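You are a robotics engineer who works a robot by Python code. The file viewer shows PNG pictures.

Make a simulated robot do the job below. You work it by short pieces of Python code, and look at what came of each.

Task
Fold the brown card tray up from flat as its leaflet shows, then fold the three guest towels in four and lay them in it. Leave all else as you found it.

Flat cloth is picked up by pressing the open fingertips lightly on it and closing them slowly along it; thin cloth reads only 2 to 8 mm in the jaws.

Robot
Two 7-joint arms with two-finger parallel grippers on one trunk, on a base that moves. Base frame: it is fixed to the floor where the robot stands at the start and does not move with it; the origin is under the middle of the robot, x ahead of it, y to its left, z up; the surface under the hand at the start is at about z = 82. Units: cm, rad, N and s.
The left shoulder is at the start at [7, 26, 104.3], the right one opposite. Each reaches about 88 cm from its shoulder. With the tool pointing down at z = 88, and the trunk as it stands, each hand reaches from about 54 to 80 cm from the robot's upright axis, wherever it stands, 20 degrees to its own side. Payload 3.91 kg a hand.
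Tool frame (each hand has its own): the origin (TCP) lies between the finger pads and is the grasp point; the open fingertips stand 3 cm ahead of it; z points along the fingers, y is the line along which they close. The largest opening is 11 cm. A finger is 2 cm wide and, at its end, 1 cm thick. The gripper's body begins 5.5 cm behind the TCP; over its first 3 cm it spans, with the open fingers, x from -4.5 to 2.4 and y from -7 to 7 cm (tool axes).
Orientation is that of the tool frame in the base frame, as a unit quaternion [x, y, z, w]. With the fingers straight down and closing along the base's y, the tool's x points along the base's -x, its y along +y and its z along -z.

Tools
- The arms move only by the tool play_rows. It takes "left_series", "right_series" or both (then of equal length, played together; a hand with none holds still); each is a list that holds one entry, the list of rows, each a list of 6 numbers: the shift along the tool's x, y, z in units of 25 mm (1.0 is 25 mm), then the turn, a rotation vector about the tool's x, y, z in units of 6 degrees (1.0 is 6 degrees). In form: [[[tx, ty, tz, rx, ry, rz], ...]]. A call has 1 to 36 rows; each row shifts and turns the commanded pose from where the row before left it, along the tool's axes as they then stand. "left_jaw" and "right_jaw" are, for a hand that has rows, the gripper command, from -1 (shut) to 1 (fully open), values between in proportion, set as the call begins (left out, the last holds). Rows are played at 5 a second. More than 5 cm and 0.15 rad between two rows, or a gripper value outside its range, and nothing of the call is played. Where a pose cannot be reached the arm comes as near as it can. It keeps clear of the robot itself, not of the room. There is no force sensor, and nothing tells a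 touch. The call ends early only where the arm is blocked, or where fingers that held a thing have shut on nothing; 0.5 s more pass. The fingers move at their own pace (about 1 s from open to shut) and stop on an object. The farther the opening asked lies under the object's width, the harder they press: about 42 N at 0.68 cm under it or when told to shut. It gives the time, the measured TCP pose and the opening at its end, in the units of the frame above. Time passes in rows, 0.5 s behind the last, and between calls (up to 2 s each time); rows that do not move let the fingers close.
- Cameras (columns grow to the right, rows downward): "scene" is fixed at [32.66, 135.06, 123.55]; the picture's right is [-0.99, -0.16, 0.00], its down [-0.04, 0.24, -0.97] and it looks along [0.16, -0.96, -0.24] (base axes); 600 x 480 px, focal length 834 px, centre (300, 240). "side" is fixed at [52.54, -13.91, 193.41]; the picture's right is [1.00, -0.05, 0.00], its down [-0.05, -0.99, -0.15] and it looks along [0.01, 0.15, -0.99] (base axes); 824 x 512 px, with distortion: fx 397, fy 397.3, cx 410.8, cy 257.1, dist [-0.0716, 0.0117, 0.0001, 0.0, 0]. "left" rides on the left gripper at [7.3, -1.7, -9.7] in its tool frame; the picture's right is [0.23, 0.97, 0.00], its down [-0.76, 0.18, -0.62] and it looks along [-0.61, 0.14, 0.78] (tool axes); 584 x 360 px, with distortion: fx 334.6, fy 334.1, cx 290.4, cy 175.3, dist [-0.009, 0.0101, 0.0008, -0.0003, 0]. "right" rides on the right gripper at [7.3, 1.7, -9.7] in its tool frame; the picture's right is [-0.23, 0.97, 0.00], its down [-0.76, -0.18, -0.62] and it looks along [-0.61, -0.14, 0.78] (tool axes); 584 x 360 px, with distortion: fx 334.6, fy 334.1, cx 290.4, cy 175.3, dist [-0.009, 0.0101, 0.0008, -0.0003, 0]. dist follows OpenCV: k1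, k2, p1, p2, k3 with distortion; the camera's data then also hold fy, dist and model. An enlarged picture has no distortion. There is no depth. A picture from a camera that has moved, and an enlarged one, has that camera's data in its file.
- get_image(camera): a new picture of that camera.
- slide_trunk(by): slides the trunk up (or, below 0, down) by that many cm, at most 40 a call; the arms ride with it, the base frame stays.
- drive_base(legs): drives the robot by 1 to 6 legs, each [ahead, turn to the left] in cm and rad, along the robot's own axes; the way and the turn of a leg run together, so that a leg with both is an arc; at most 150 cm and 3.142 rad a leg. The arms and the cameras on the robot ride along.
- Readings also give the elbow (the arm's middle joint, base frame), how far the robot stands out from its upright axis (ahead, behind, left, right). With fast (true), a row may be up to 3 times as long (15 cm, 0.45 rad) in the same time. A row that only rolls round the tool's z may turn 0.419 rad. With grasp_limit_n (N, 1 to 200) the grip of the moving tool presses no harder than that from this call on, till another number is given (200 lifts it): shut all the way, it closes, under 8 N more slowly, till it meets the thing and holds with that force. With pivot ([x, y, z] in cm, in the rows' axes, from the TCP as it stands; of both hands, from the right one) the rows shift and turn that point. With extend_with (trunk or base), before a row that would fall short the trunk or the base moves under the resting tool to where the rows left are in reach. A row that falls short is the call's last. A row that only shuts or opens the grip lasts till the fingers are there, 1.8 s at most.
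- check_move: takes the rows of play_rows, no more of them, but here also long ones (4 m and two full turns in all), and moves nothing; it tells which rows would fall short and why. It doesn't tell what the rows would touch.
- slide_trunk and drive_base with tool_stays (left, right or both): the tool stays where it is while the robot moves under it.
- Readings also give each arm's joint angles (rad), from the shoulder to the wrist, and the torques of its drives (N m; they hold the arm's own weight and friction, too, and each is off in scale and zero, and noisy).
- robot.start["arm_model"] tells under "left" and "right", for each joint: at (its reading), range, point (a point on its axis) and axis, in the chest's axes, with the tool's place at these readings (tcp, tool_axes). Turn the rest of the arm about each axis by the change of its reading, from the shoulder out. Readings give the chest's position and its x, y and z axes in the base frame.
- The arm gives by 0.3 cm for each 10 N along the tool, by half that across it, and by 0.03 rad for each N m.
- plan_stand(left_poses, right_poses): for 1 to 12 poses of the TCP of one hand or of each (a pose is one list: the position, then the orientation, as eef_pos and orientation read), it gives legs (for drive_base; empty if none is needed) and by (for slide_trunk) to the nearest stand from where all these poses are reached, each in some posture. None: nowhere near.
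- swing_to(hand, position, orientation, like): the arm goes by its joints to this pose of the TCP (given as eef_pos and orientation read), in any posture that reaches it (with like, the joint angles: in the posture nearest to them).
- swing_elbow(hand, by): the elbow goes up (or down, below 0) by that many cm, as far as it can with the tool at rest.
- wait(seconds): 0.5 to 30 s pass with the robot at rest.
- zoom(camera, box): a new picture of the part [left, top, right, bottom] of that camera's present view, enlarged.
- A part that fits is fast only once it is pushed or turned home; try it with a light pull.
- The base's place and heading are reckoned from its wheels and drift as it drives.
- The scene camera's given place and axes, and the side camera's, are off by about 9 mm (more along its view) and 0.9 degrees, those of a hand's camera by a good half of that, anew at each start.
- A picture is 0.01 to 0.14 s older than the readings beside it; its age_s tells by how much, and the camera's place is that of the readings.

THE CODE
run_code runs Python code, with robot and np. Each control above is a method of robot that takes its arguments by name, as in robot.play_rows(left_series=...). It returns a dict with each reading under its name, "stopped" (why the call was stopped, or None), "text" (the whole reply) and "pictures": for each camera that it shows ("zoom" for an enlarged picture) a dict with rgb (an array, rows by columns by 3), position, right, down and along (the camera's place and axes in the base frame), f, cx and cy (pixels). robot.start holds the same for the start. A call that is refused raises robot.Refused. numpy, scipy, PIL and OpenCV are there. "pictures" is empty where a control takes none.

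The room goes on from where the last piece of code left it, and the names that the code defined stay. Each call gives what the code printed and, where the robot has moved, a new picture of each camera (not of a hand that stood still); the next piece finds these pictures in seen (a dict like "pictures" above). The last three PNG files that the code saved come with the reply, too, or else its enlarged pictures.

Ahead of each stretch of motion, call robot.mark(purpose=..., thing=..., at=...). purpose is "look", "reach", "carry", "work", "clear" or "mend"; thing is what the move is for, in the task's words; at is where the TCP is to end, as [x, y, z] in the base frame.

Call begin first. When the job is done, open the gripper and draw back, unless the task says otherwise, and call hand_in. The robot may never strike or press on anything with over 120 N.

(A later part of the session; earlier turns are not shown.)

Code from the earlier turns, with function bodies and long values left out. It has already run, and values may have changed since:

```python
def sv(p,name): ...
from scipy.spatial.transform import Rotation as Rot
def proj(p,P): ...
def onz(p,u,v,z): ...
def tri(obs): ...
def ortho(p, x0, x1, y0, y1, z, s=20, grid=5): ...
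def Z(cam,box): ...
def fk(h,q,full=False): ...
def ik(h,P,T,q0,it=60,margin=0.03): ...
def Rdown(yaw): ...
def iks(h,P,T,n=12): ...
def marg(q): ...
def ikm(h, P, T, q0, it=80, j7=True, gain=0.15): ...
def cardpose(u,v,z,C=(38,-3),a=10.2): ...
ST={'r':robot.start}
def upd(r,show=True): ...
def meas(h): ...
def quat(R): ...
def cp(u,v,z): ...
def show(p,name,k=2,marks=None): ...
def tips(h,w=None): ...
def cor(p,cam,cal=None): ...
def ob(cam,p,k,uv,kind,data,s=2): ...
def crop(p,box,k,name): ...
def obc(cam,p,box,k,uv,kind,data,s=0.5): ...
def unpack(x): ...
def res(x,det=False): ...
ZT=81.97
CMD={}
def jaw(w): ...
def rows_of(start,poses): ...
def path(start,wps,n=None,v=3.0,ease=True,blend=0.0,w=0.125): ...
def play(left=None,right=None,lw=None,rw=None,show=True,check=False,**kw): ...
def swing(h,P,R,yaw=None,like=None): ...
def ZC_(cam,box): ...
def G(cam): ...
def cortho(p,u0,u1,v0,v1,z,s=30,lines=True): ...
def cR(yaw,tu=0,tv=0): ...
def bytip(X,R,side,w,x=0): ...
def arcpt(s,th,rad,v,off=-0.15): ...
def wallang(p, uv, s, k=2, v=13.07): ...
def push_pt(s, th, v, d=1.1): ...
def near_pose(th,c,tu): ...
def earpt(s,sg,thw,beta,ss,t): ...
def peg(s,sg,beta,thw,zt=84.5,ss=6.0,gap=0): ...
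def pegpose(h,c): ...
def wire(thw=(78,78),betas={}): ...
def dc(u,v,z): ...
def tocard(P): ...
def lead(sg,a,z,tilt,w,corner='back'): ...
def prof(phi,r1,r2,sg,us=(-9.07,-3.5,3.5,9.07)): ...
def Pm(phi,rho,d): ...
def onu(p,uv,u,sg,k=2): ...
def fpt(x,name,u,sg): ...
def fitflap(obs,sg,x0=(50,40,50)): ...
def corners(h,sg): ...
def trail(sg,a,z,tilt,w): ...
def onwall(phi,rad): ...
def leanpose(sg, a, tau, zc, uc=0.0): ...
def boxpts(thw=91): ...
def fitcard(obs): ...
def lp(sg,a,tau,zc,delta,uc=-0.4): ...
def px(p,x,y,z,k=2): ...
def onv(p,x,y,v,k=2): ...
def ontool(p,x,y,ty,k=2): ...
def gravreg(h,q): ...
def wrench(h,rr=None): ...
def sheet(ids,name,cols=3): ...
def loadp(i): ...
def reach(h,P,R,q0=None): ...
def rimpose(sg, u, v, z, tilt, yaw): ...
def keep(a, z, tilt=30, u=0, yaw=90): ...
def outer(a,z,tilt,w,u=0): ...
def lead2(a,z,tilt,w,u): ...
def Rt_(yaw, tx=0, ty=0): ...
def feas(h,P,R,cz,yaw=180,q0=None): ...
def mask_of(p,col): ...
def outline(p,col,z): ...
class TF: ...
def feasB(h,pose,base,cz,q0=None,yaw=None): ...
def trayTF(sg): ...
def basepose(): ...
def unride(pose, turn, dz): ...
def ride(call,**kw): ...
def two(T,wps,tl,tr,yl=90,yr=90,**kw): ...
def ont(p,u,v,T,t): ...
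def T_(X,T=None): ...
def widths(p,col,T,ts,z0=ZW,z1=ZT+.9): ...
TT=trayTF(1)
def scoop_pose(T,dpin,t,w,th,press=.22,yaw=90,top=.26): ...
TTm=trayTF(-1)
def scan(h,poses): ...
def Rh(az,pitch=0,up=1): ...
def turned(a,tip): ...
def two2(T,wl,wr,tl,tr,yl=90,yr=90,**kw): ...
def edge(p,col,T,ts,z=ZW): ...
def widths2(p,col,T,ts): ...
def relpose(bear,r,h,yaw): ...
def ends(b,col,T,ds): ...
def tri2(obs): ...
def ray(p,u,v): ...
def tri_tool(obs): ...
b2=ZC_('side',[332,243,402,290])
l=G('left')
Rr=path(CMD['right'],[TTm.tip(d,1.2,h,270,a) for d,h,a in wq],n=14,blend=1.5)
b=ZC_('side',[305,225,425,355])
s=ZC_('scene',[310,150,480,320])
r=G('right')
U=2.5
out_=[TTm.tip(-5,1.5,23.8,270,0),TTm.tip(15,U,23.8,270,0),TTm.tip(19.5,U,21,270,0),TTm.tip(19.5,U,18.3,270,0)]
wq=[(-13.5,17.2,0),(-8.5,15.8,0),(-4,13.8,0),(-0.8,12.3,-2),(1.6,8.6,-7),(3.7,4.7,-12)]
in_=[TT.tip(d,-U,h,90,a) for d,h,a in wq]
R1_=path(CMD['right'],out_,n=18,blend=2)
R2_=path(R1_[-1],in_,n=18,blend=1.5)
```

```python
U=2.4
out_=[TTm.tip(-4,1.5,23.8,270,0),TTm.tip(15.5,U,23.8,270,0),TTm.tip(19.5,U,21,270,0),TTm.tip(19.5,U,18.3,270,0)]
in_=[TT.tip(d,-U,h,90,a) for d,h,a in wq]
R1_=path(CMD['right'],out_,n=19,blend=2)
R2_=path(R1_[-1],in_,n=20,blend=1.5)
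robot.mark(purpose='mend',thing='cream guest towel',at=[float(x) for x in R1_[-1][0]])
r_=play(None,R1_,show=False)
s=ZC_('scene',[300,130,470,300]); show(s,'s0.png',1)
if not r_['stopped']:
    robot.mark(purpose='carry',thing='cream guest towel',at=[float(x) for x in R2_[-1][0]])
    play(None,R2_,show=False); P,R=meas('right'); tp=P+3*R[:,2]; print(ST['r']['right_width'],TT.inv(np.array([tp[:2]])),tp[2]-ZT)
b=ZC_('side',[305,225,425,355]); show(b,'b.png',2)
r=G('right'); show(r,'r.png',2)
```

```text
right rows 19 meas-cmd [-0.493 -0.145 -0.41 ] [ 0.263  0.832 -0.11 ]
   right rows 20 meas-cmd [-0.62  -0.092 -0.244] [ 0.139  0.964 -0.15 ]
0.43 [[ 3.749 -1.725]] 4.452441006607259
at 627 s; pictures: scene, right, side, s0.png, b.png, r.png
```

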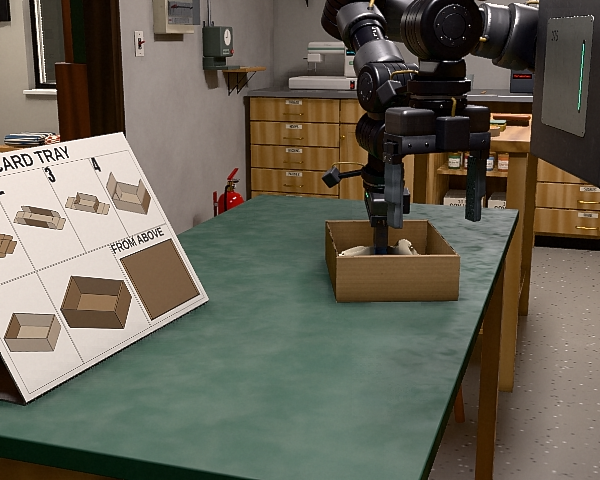

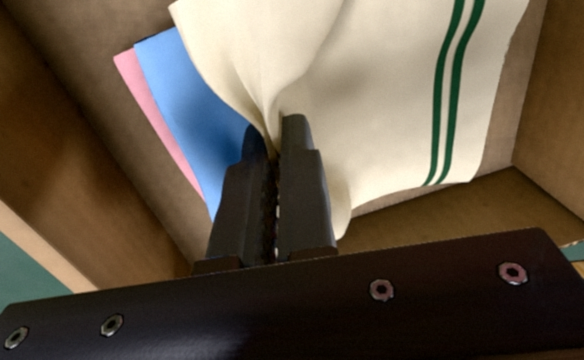

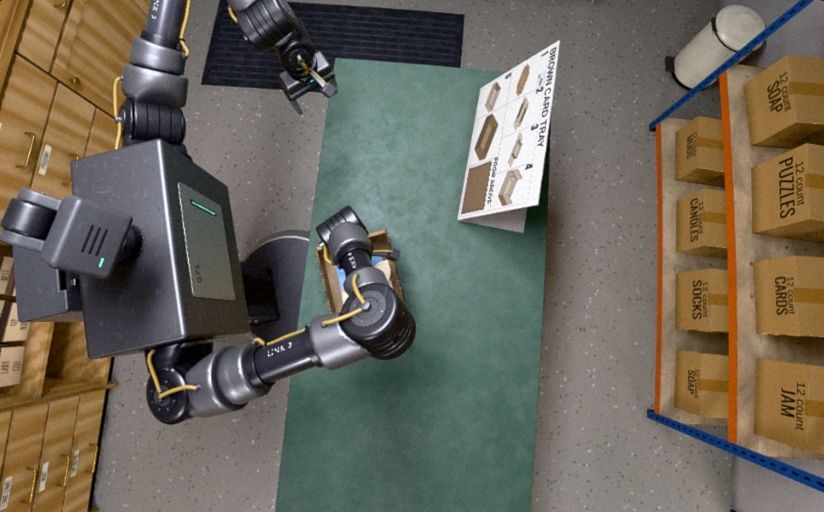

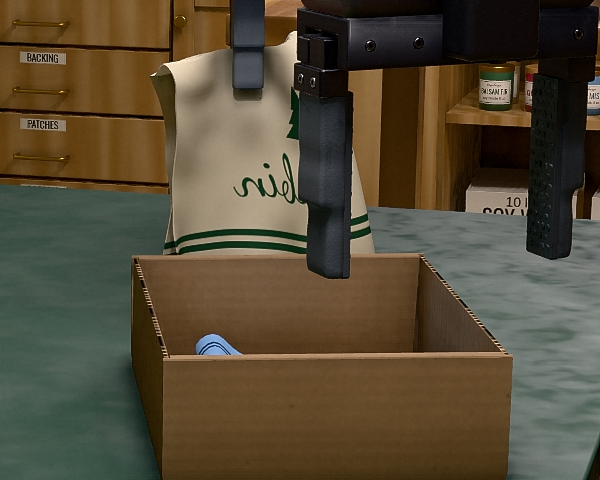

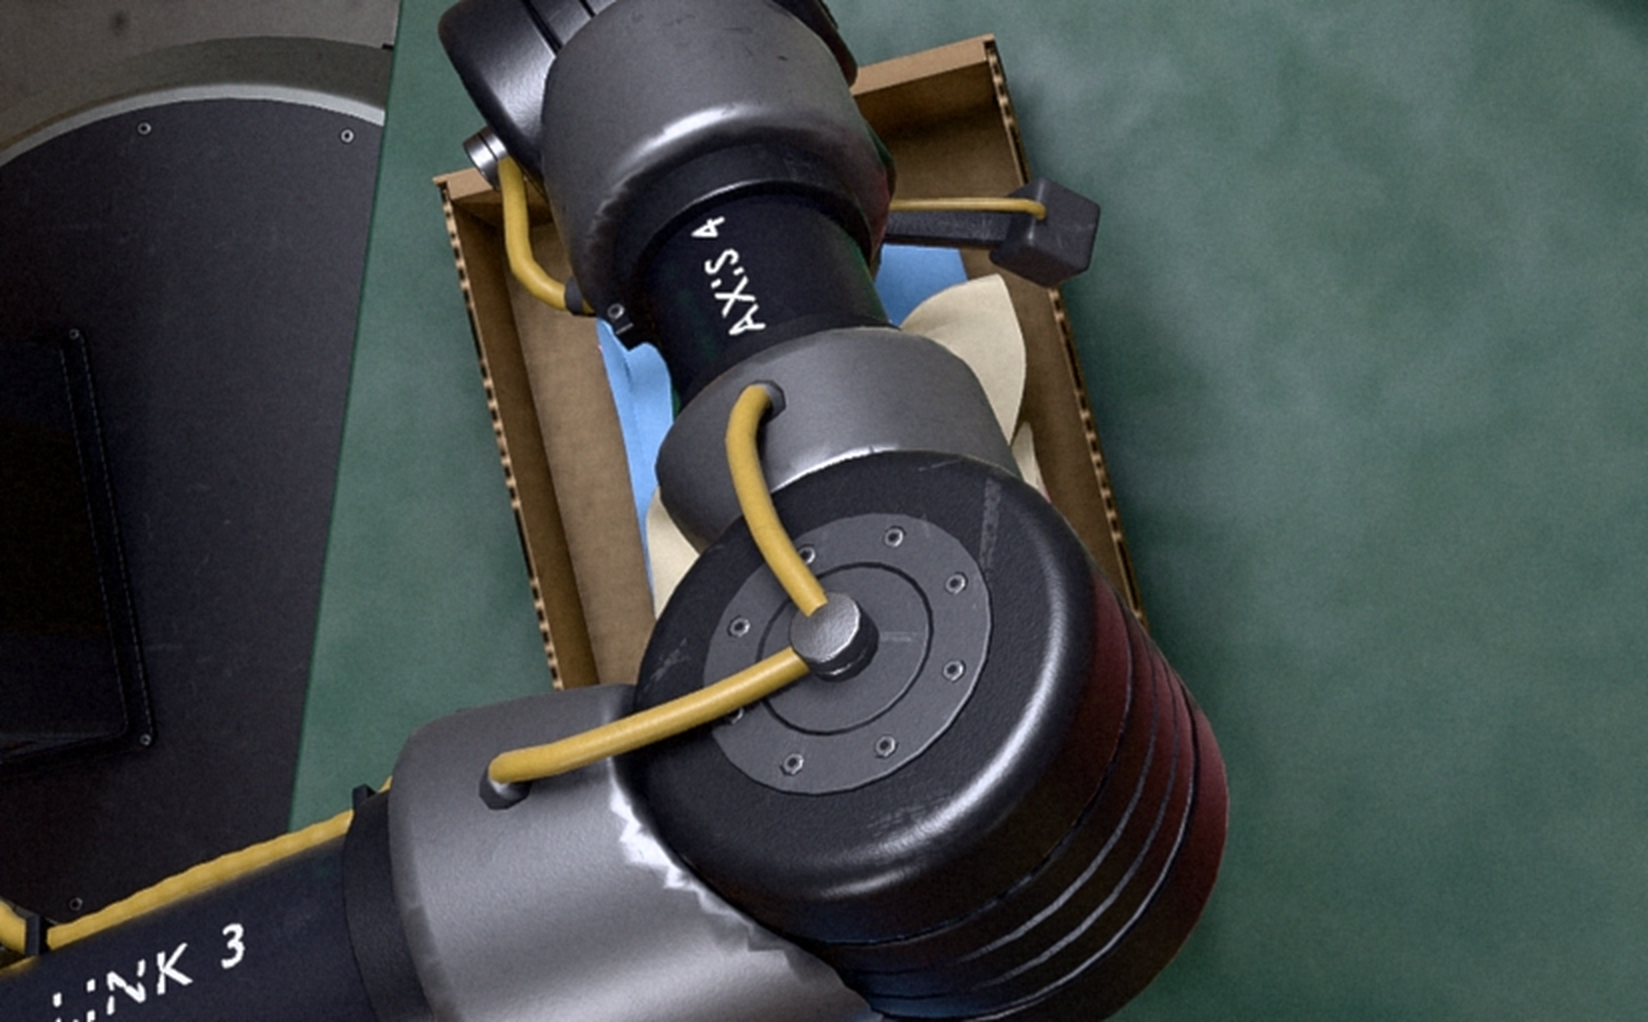

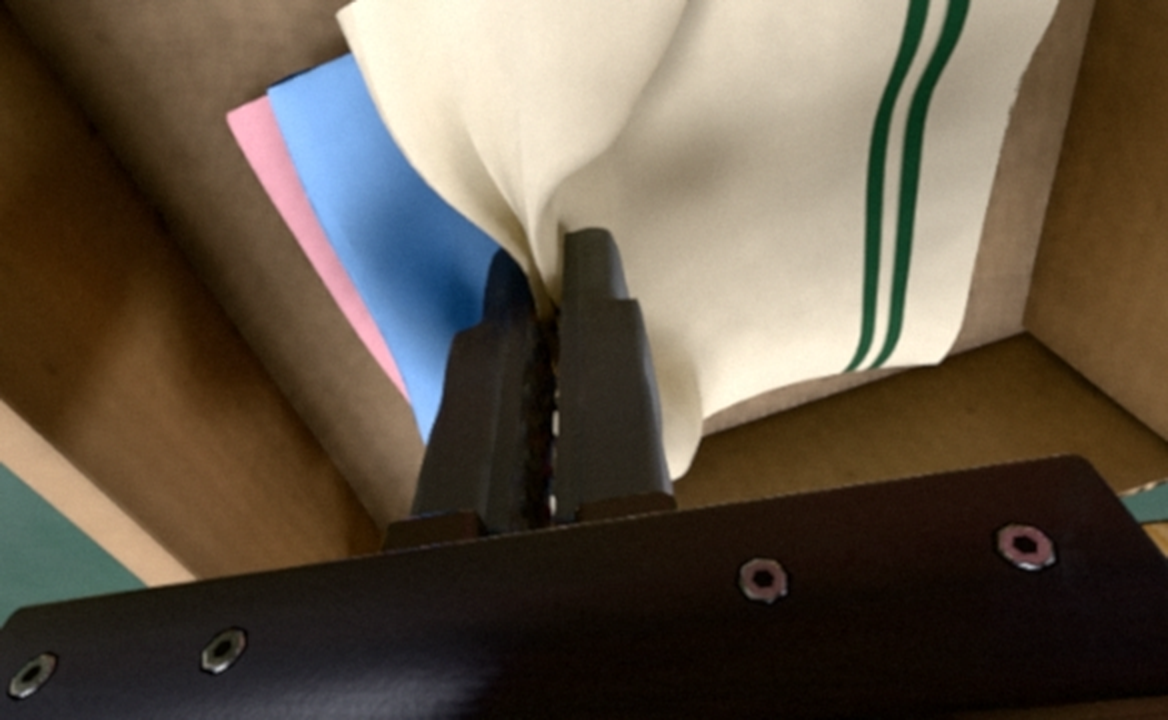

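```python
for u,v in [(1055,2),(1015,95),(975,260),(945,362),(850,372),(705,418)]:
    print((u,v),[TT.inv(np.array([onz(r,u/2,v/2,ZT+z)[:2]]))[0].round(1) for z in (2.5,3.5,4.5)])
z=ZC_('right',[390,0,584,200]); show(z,'z.png',2)
s=ZC_('scene',[320,205,470,280]); show(s,'s.png',2)
```

```text
(1055, 2) [array([-9.1, -3.5]), array([-8.2, -3.9]), array([-7.3, -4.3])]
(1015, 95) [array([-8.5, -1.5]), array([-7.6, -2.1]), array([-6.8, -2.6])]
(975, 260) [array([-8.2,  3.3]), array([-7.3,  2.4]), array([-6.5,  1.6])]
(945, 362) [array([-7.7,  7.2]), array([-6.9,  6. ]), array([-6.1,  4.9])]
(850, 372) [array([-4.3,  6.2]), array([-3.7,  5.2]), array([-3.1,  4.1])]
(705, 418) [array([0.6, 6.2]), array([0.8, 5.1]), array([1.1, 4. ])]
at 627 s; pictures: z.png, s.png
```

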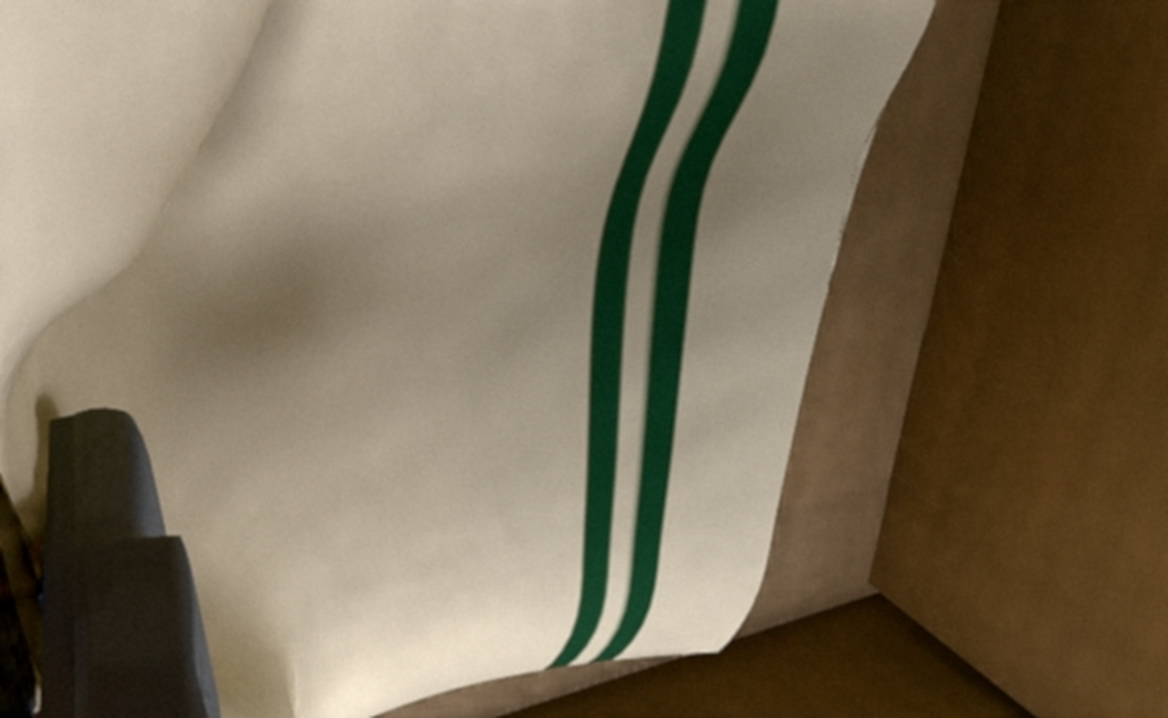

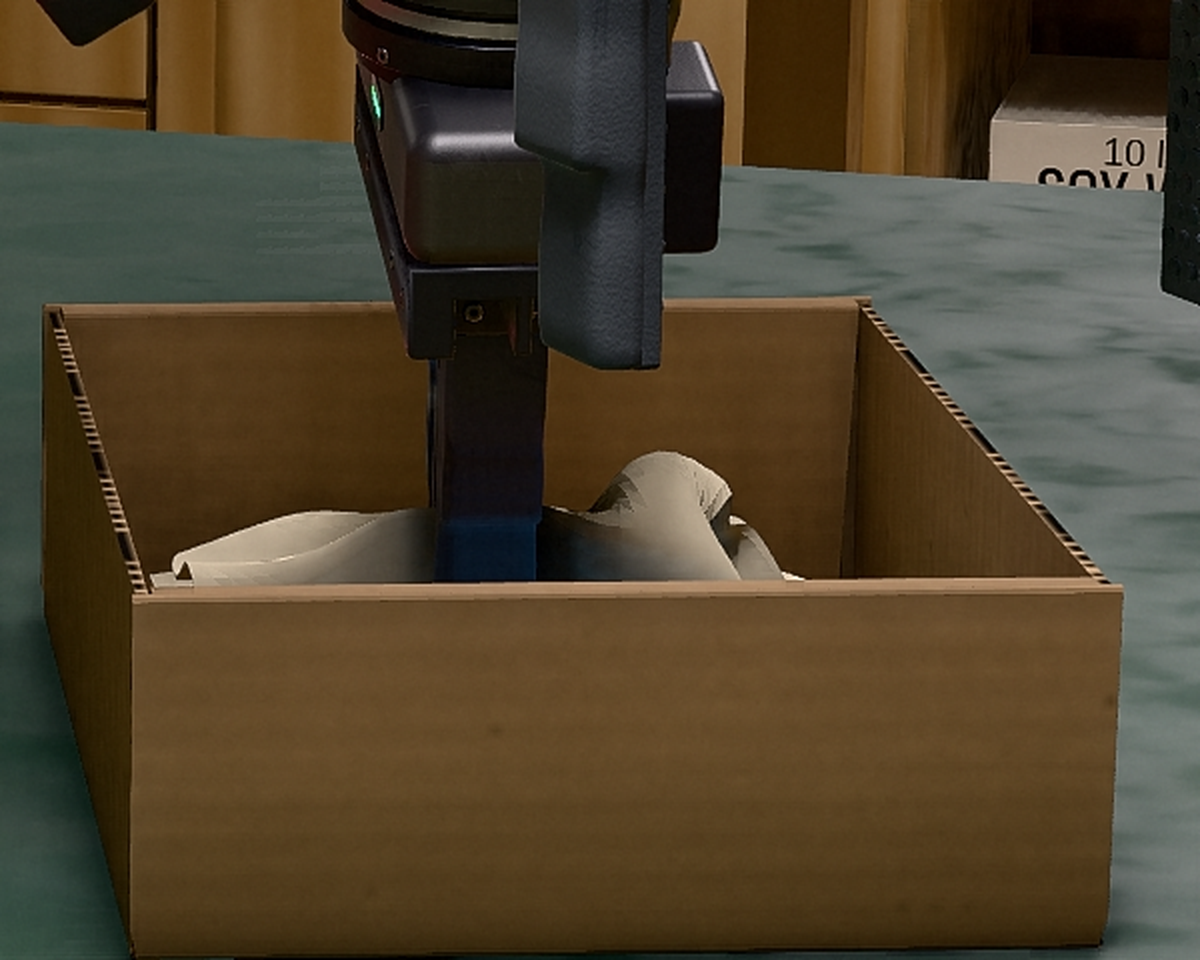

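```python
p_=TT.tip(3.7,-U,4.4,90,-12)
robot.mark(purpose='clear',thing='cream guest towel',at=[float(x) for x in p_[0]])
play(None,[p_],rw=10,show=False); print(ST['r']['right_width'])
rA=G('right'); show(rA,'r.png',2)
s=ZC_('scene',[320,205,470,280]); show(s,'s.png',2)
b=ZC_('side',[305,225,425,355]); show(b,'b.png',1)
```

```text
right rows 1 meas-cmd [-0.55  -0.102 -0.234] [ 0.14   0.953 -0.263]
9.98
at 628 s; pictures: scene, right, side, r.png, s.png, b.png
```

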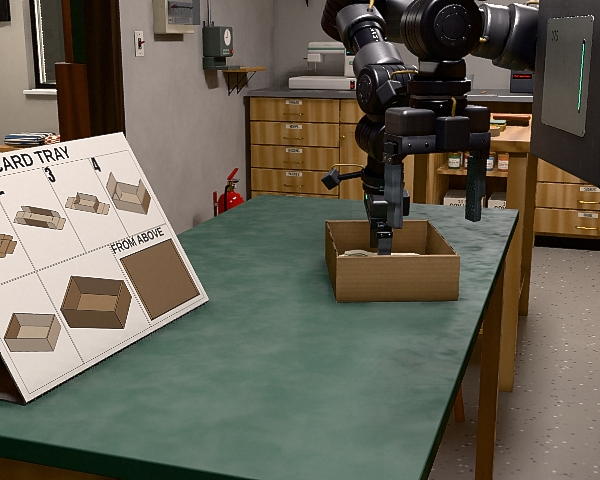

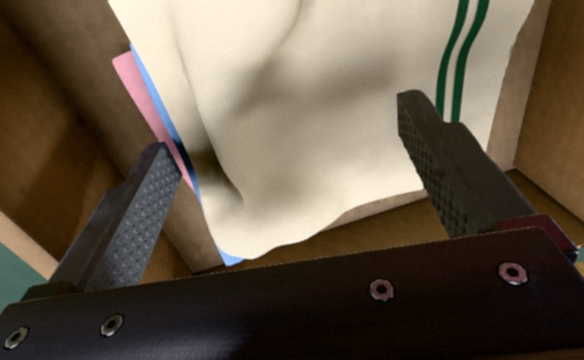

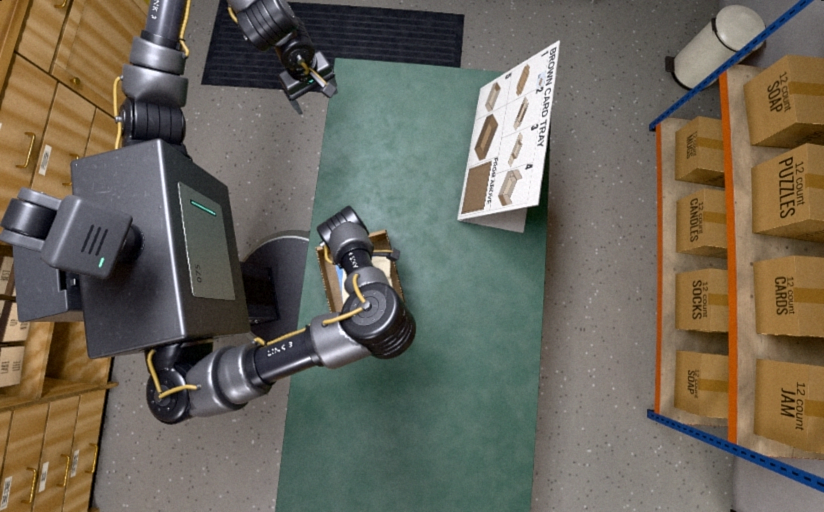

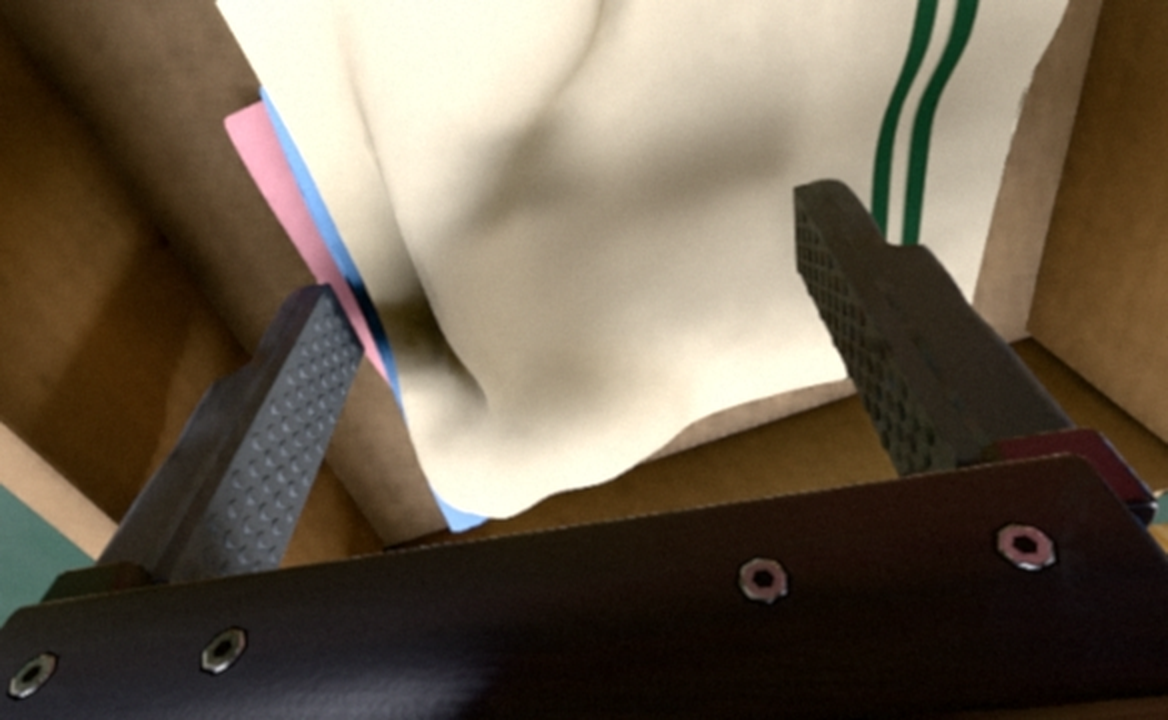

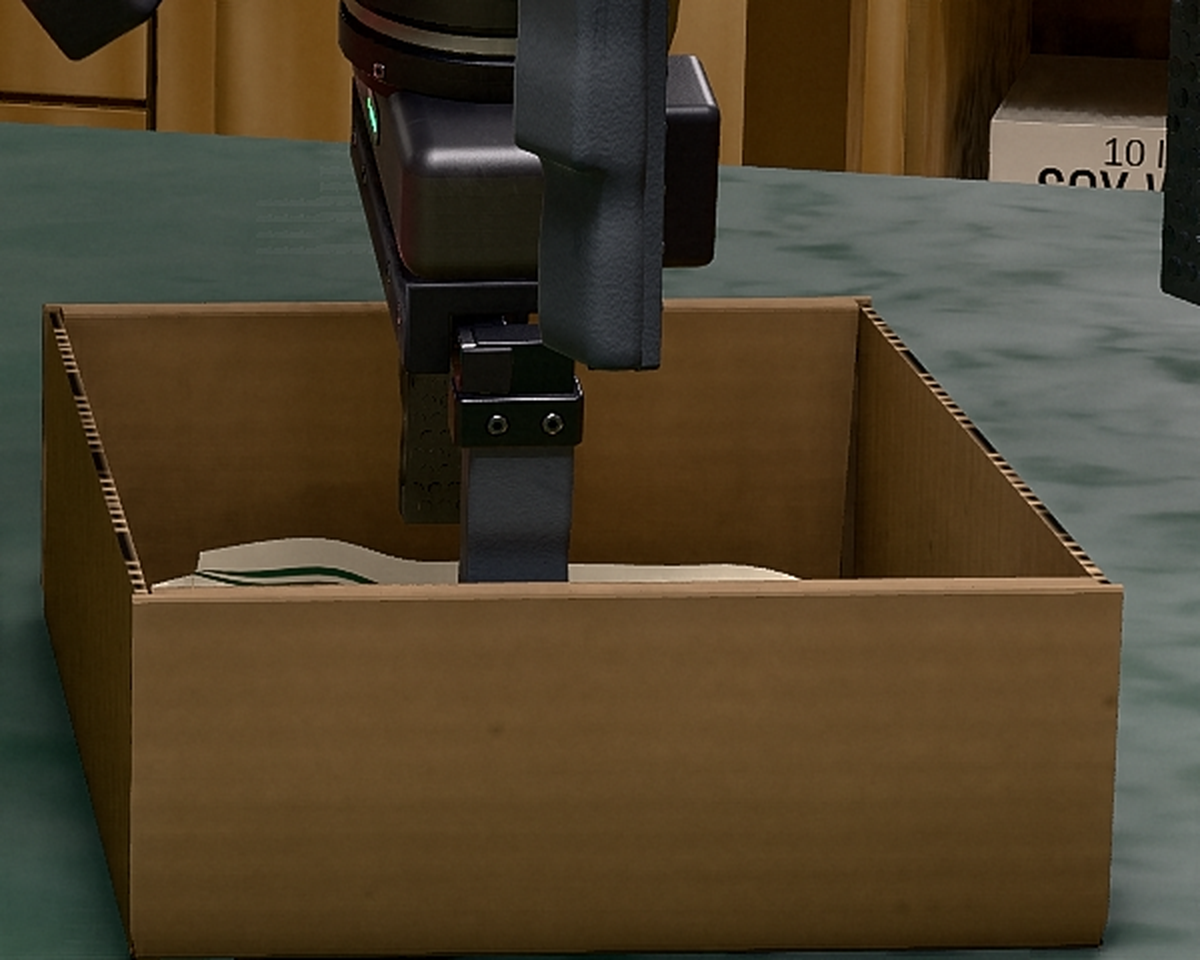

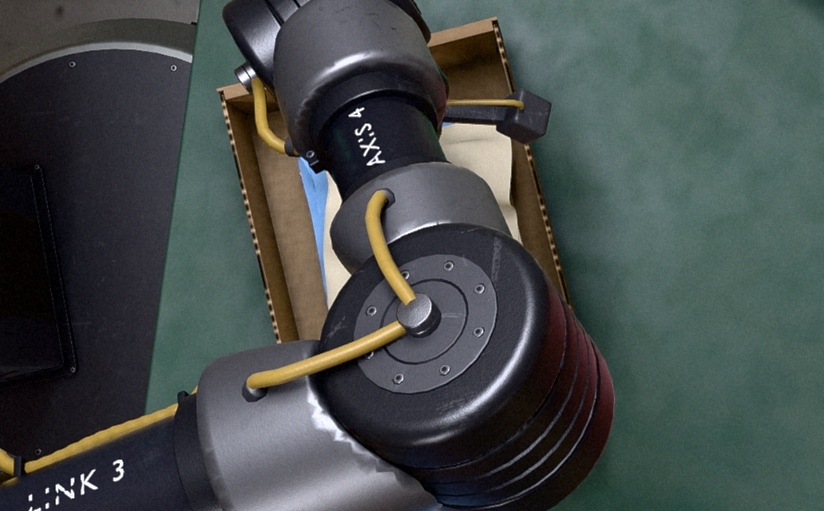

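```python
def TTp(v,u,h,lean=0,tv=0):
    # fingertips at (v,u,h); lean>0: the hand's body leans toward +u (far)
    P,R=TT.tip(v,-u,h,90,tv); tip=P+3*R[:,2]
    vax=np.r_[TT.p(1,0)[:2]-TT.p(0,0)[:2],0]
    R2=Rot.from_rotvec(vax*np.radians(lean)).as_matrix()@R
    return (tip-3*R2[:,2],R2)
print(TTp(-5,-8,3,10))
for lean in (0,8,15):
    print(lean); scan('right',[TTp(-5,-7.5,9,lean),TTp(-5,-8.2,2.2,lean),TTp(-5,-5,2.2,lean)])
for lean in (0,8):
    Rr=path(CMD['right'],[TT.tip(3.3,-2,9,90,-5),TTp(-5,-7.5,9,lean),TTp(-5,-8.2,2.2,lean),TTp(-5,-5,2.2,lean)],n=20,blend=1.5)
    play(None,Rr,check=True)
```

```text
(array([ 33.511, -11.895,  87.924]), array([[ 0.966,  0.197, -0.17 ],
       [ 0.194, -0.98 , -0.034],
       [-0.174,  0.   , -0.985]]))
0
['3.4/0.01/j4', '0.0/0.01/j4', '0.0/0.11/j4']
8
['0.0/0.04/j4', '0.0/0.11/j4', '0.0/0.22/j4']
15
['0.0/0.13/j4', '0.0/0.21/j4', '0.0/0.31/j4']
right hand would fall short: row 12 (row 12: joint 3, 4 at its end (1 is at the shoulder); short by 1.3 cm and 0.017 rad; another posture of the arm reaches the last pose; with extend_with the robot looks for a place from which the rows are in reach)
every row is in reach
at 628 s; pictures: scene, side
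```

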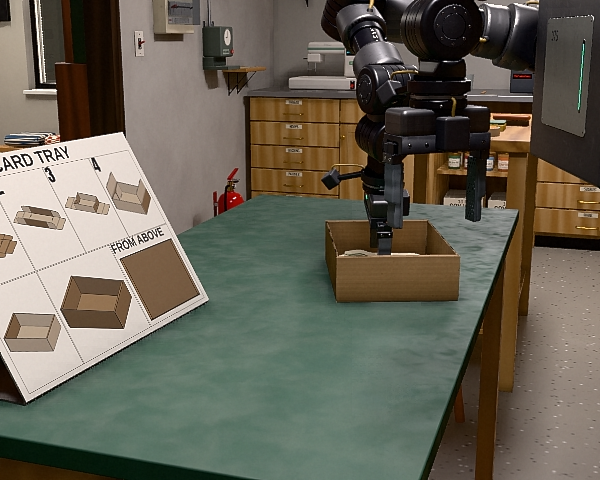

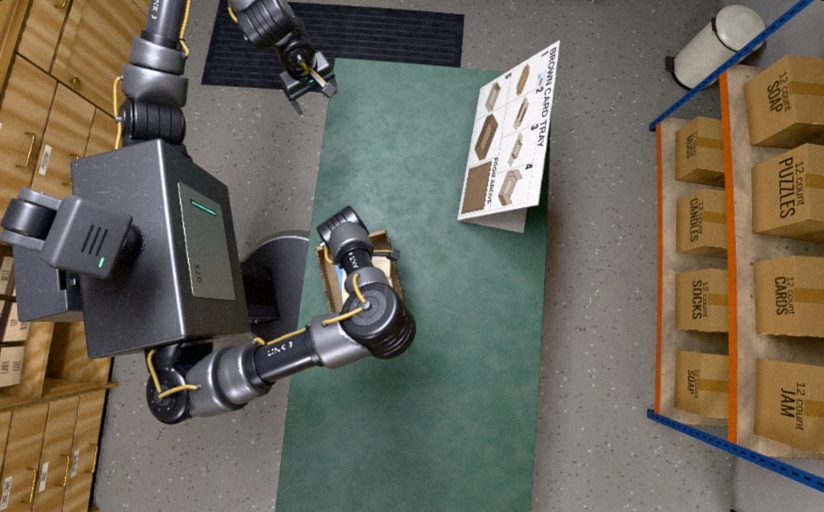

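```python
hv=TTp(-4.5,-6.6,8.5,10)
Rr=path(CMD['right'],[TT.tip(3.3,-2,8.8,90,-6),hv],n=11,blend=1.5)
t=play(None,Rr,check=True)
if t.startswith('every'):
    robot.mark(purpose='mend',thing='cream guest towel',at=[float(x) for x in hv[0]])
    play(None,Rr[:5],show=False)
    play(None,Rr[5:],rw=2.5,show=False)
    P,R=meas('right'); tp=P+3*R[:,2]; print(TT.inv(np.array([tp[:2]])),tp[2]-ZT)
    rB=G('right'); show(rB,'r.png',2)
    bB=ZC_('side',[305,225,425,355]); show(bB,'b.png',2)
```

```text
every row is in reach
   right rows 5 meas-cmd [-0.596 -0.105 -0.2  ] [ 0.423  0.796 -0.252]
   right rows 6 meas-cmd [-0.585 -0.061 -0.224] [ 0.224  0.516 -0.322]
[[-4.425  7.209]] 8.279921269610071
at 631 s; pictures: scene, right, side, r.png, b.png
```

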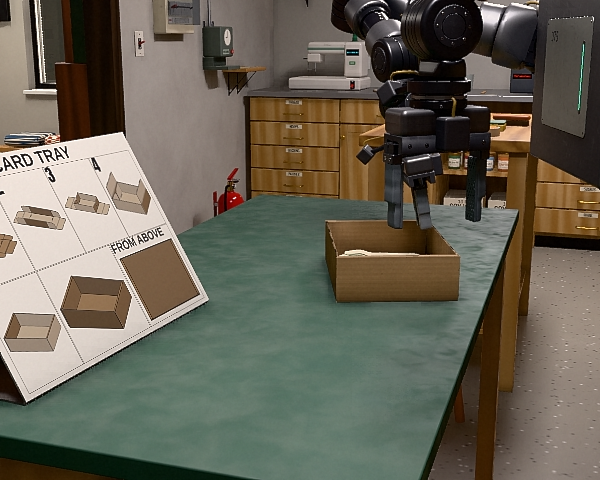

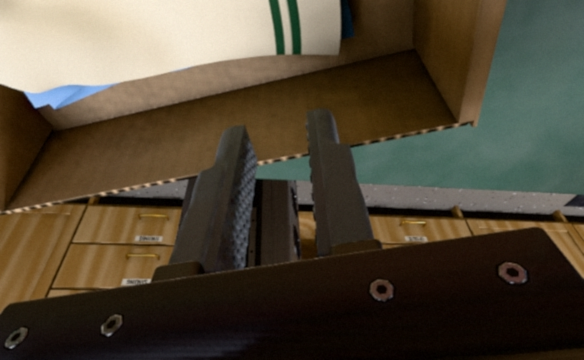

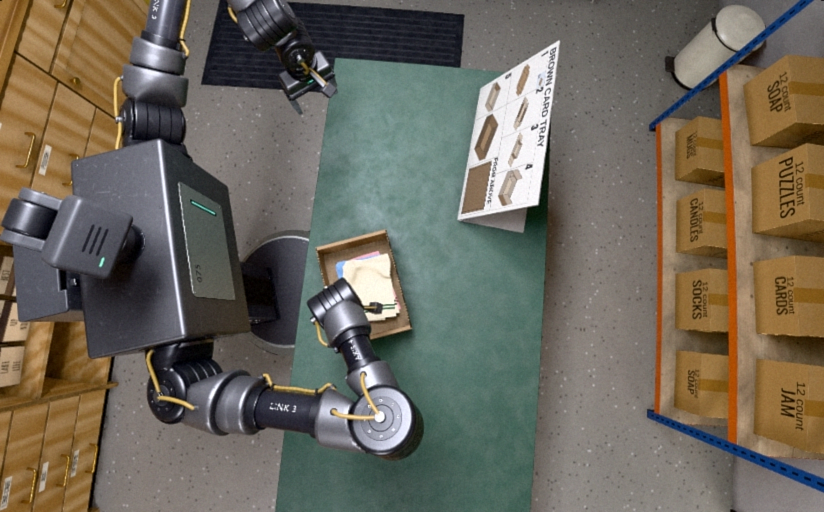

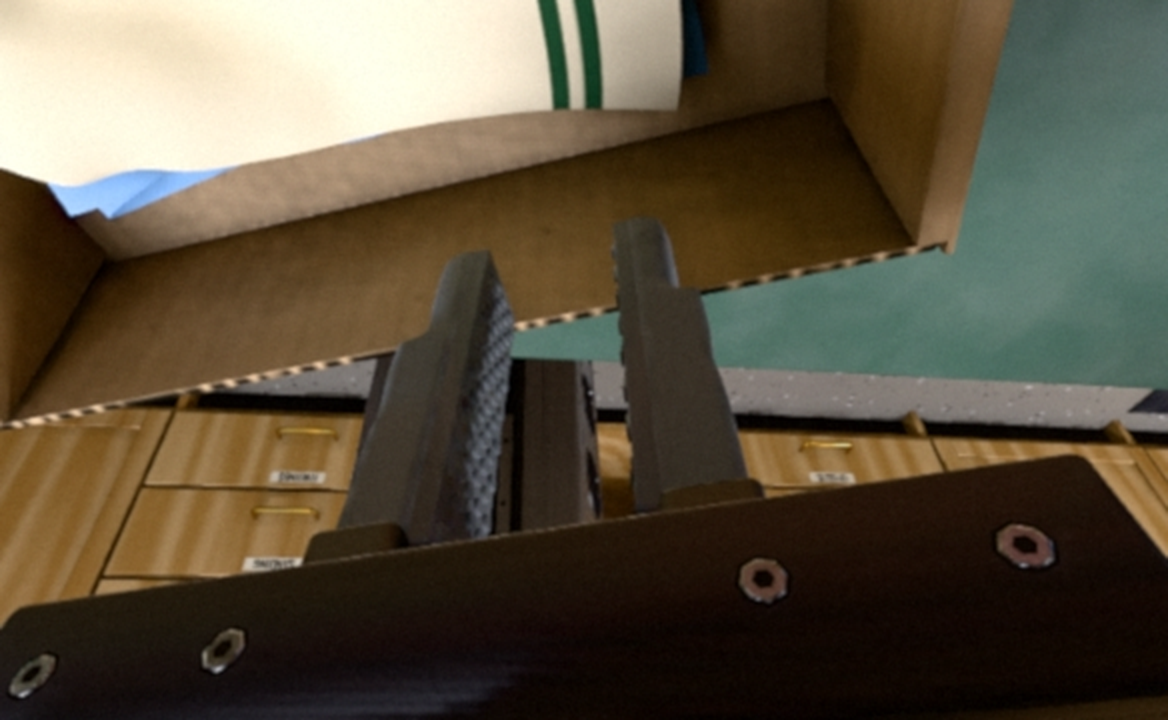

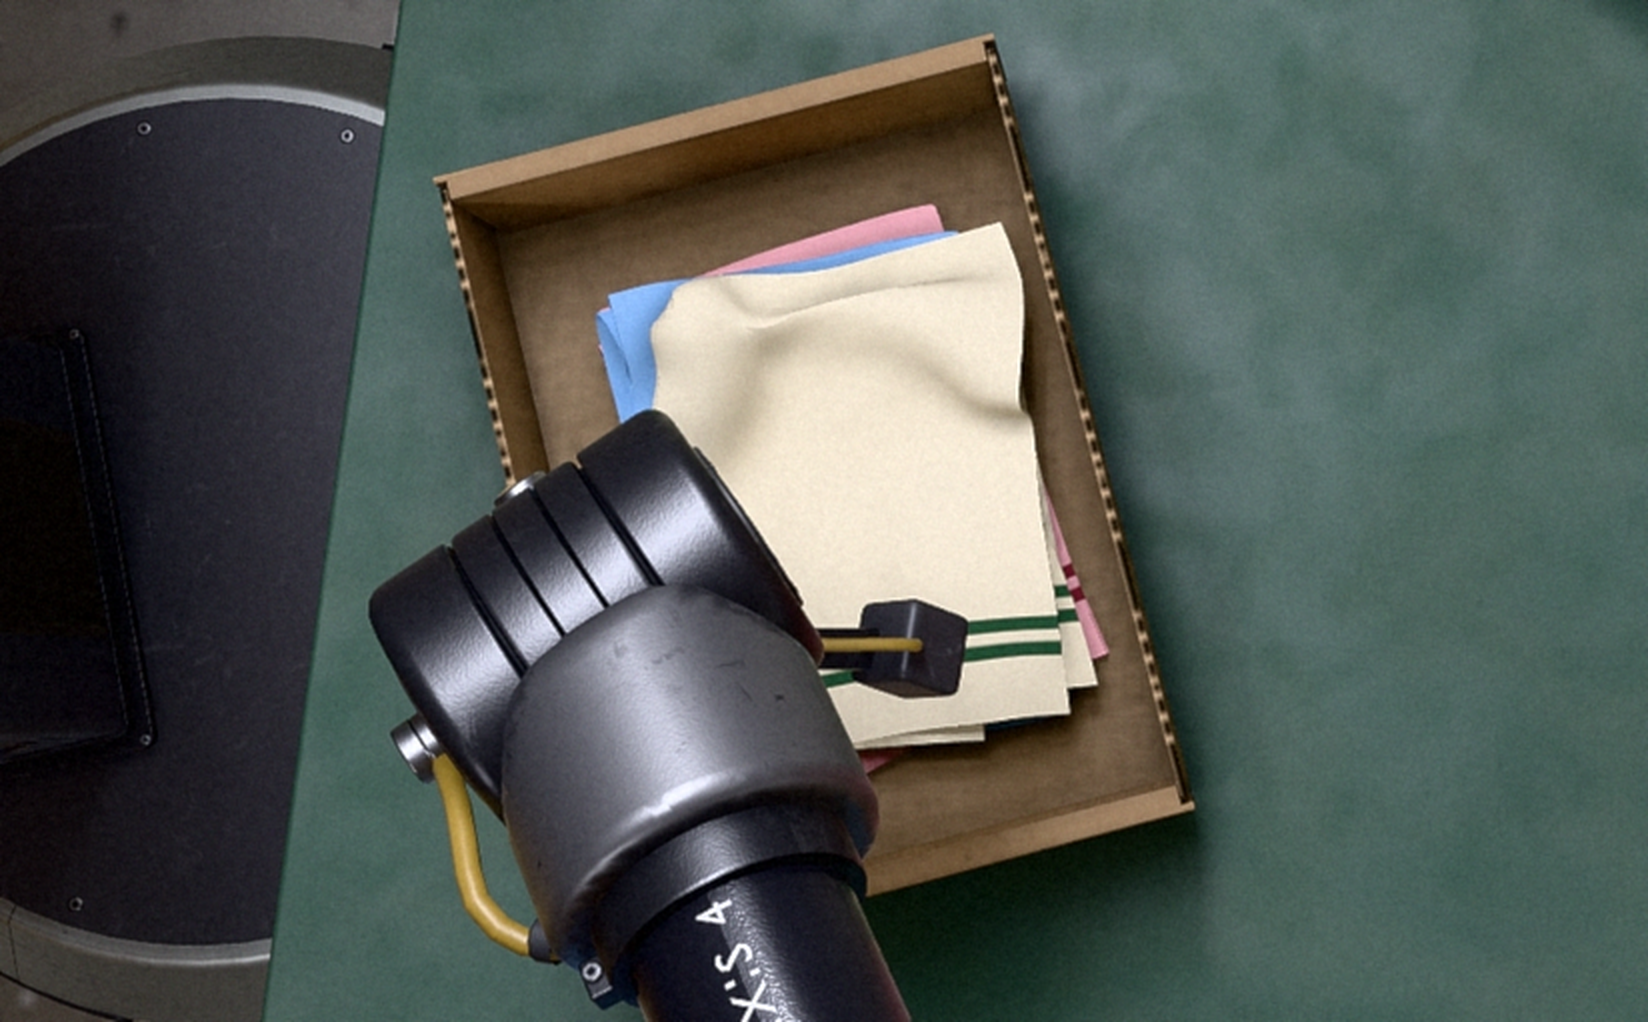

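```python
def tt(X): 
    o=TT.inv(np.array([X[:2]]))[0]; return np.round([o[0],-o[1],X[2]-ZT],2)
for nm,(u,v),z in [('outer-',(1068,714),4),('inner-',(984,741),3.7),('inner+',(1097,686),3),('kink',(670,295),3),('spine far',(1001,223),2.5)]:
    print(nm,tt(onz(bB,u/2,v/2,ZT+z)))
for nm,a_,c_ in [('tube end',(940,364),(678,109)),('stripe1',(880,367),(594,109)),('stripe2',(850,371),(561,109))]:
    X,e=tri([(r,a_[0]/2,a_[1]/2),(rB,c_[0]/2,c_[1]/2)]); print(nm,tt(X),e)
for z in (0.8,1.2,1.6): print('blue corner',tt(onz(rB,707/2,73/2,ZT+z)))
print('blue corner side',[tt(onz(b0,341,403,ZT+z)) for z in (0.8,1.5)] if 'b0' in globals() else '')
print('floor corner',tt(onz(rB,827/2,99/2,ZT+.3)),tt(onz(rB,106/2,263/2,ZT+.3)),'rim',tt(onz(rB,915/2,246/2,ZT+7.5)),tt(onz(rB,600/2,312/2,ZT+7.5)))
for u,v in [(678,109),(560,109),(470,116),(380,134),(300,154),(230,167)]:
    print((u,v),[tt(onz(rB,u/2,v/2,ZT+z))[:2] for z in (2,2.5,3,3.5)])
z=ZC_('right',[230,0,400,100]); show(z,'z.png',2)
s=ZC_('scene',[320,205,470,280]); show(s,'s.png',2)
```

```text
outer- [-9.54  6.5   4.  ]
inner- [-9.68  3.48  3.7 ]
inner+ [-8.86  7.67  3.  ]
kink [ 8.18 -3.41  3.  ]
spine far [7.75 8.48 2.5 ]
tube end [-7.83 -7.59  2.11] [0.03, 0.03]
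stripe1 [-5.6  -6.94  2.09] [0.05, 0.05]
stripe2 [-4.67 -6.87  1.87] [0.02, 0.02]
blue corner [-8.88 -7.42  0.8 ]
blue corner [-8.84 -7.2   1.2 ]
blue corner [-8.79 -6.99  1.6 ]
blue corner side 
floor corner [-12.48  -9.42   0.3 ] [12.92 -9.46  0.3 ] rim [-12.48  -9.23   7.5 ] [-4.9  -9.43  7.5 ]
(678, 109) [array([-7.85, -7.62]), array([-7.82, -7.33]), array([-7.79, -7.04]), array([-7.75, -6.75])]
(560, 109) [array([-4.65, -6.81]), array([-4.71, -6.54]), array([-4.77, -6.27]), array([-4.82, -6.  ])]
(470, 116) [array([-2.17, -6.39]), array([-2.3 , -6.14]), array([-2.43, -5.88]), array([-2.56, -5.62])]
(380, 134) [array([ 0.47, -6.29]), array([ 0.27, -6.03]), array([ 0.06, -5.78]), array([-0.14, -5.52])]
(300, 154) [array([ 2.96, -6.3 ]), array([ 2.69, -6.05]), array([ 2.41, -5.8 ]), array([ 2.13, -5.54])]
(230, 167) [array([ 5.13, -6.19]), array([ 4.79, -5.94]), array([ 4.45, -5.68]), array([ 4.11, -5.43])]
at 631 s; pictures: z.png, s.png
```

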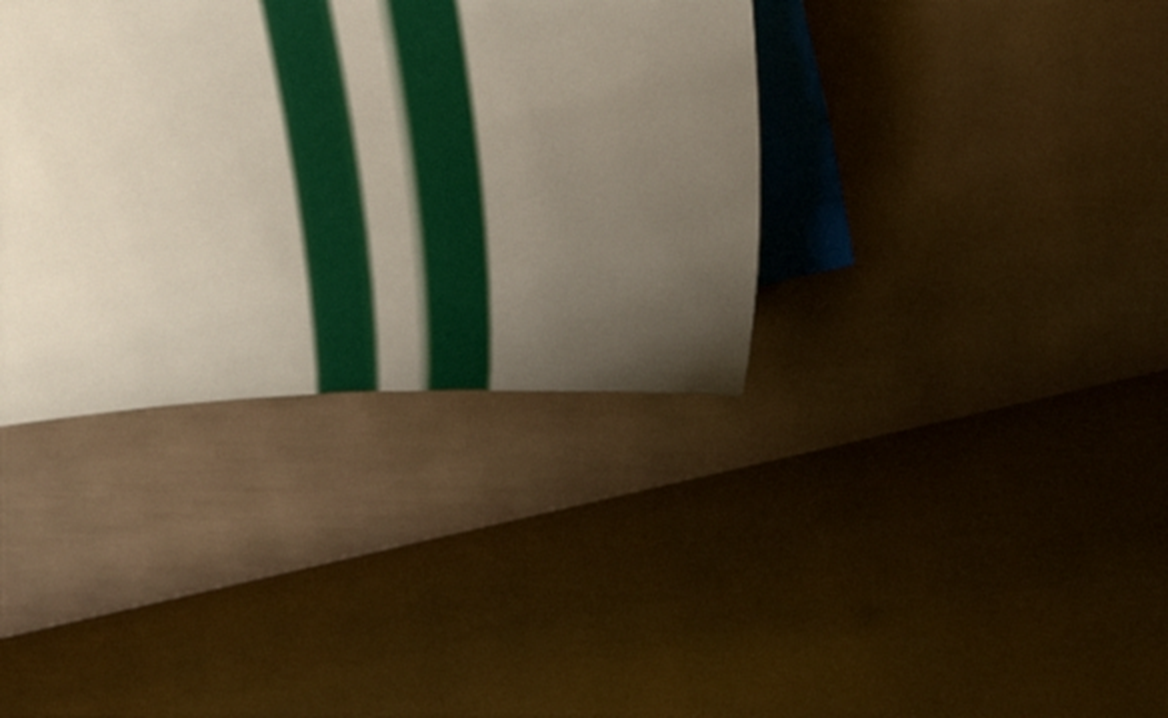

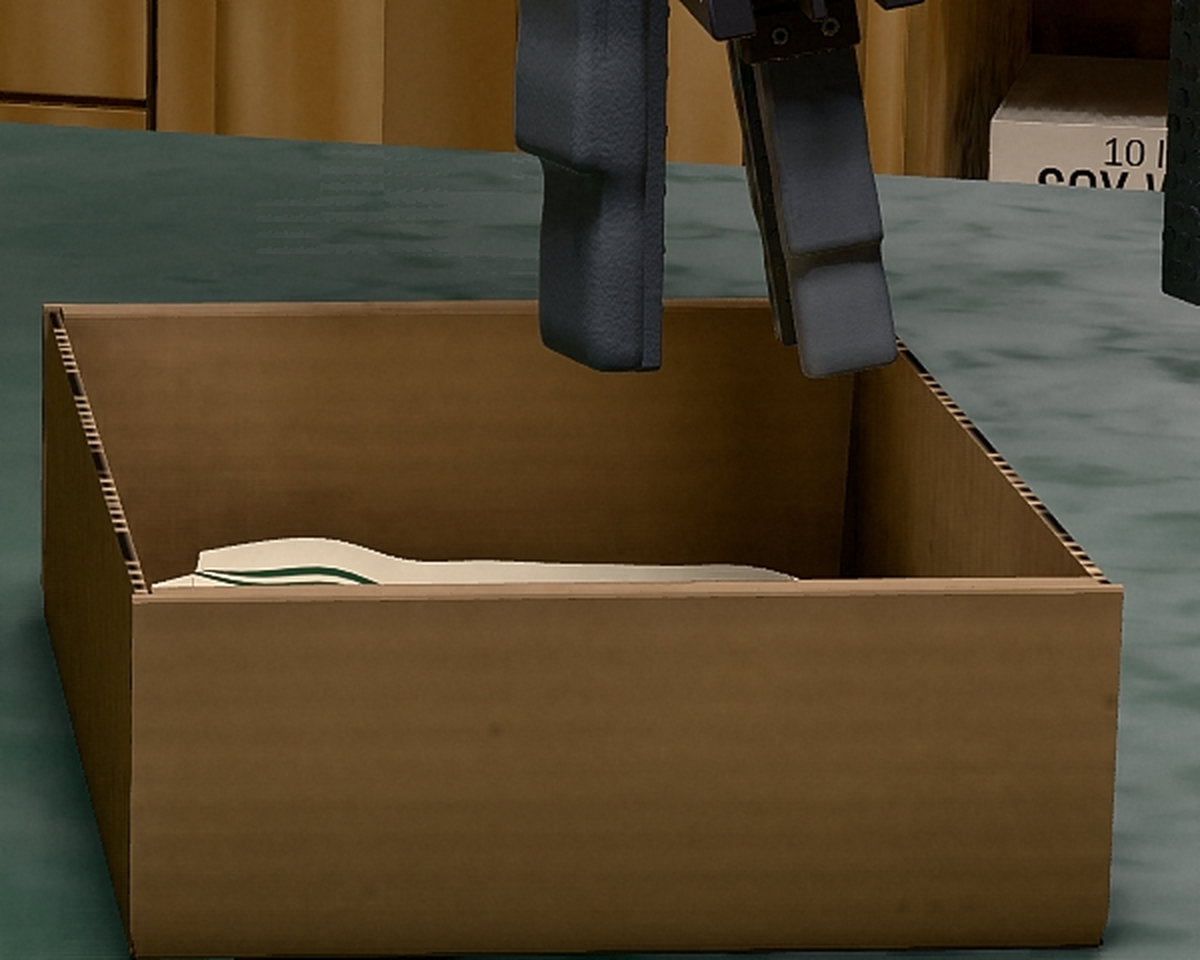

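```python
p1=TTp(-3.9,-7.65,4.2,10); p2=TTp(-3.9,-7.65,1.6,10)
Rr=path(CMD['right'],[p1,p2],n=8,blend=0.8)
robot.mark(purpose='mend',thing='cream guest towel',at=[float(x) for x in p2[0]])
r_=play(None,Rr,rw=1.3,show=False)
P,R=meas('right'); print(tt(P+3*R[:,2]))
rC=G('right'); show(rC,'r0.png',2)
if not r_['stopped']:
    p3=TTp(-3.85,-6.0,2.0,10)
    robot.mark(purpose='mend',thing='cream guest towel',at=[float(x) for x in p3[0]])
    play(None,path(CMD['right'],[p3],n=5),show=False)
    P,R=meas('right'); print(tt(P+3*R[:,2]))
rD=G('right'); show(rD,'r.png',2)
bD=ZC_('side',[305,225,425,355]); show(bD,'b.png',2)
```

```text
right rows 8 meas-cmd [-0.647 -0.042 -0.154] [ 0.213  0.629 -0.323]
[-3.79 -8.32  1.45]
   right rows 5 meas-cmd [-0.615 -0.016 -0.194] [ 0.234  0.516 -0.208]
[-3.73 -6.63  1.81]
at 634 s; pictures: scene, right, side, r0.png, r.png, b.png
```

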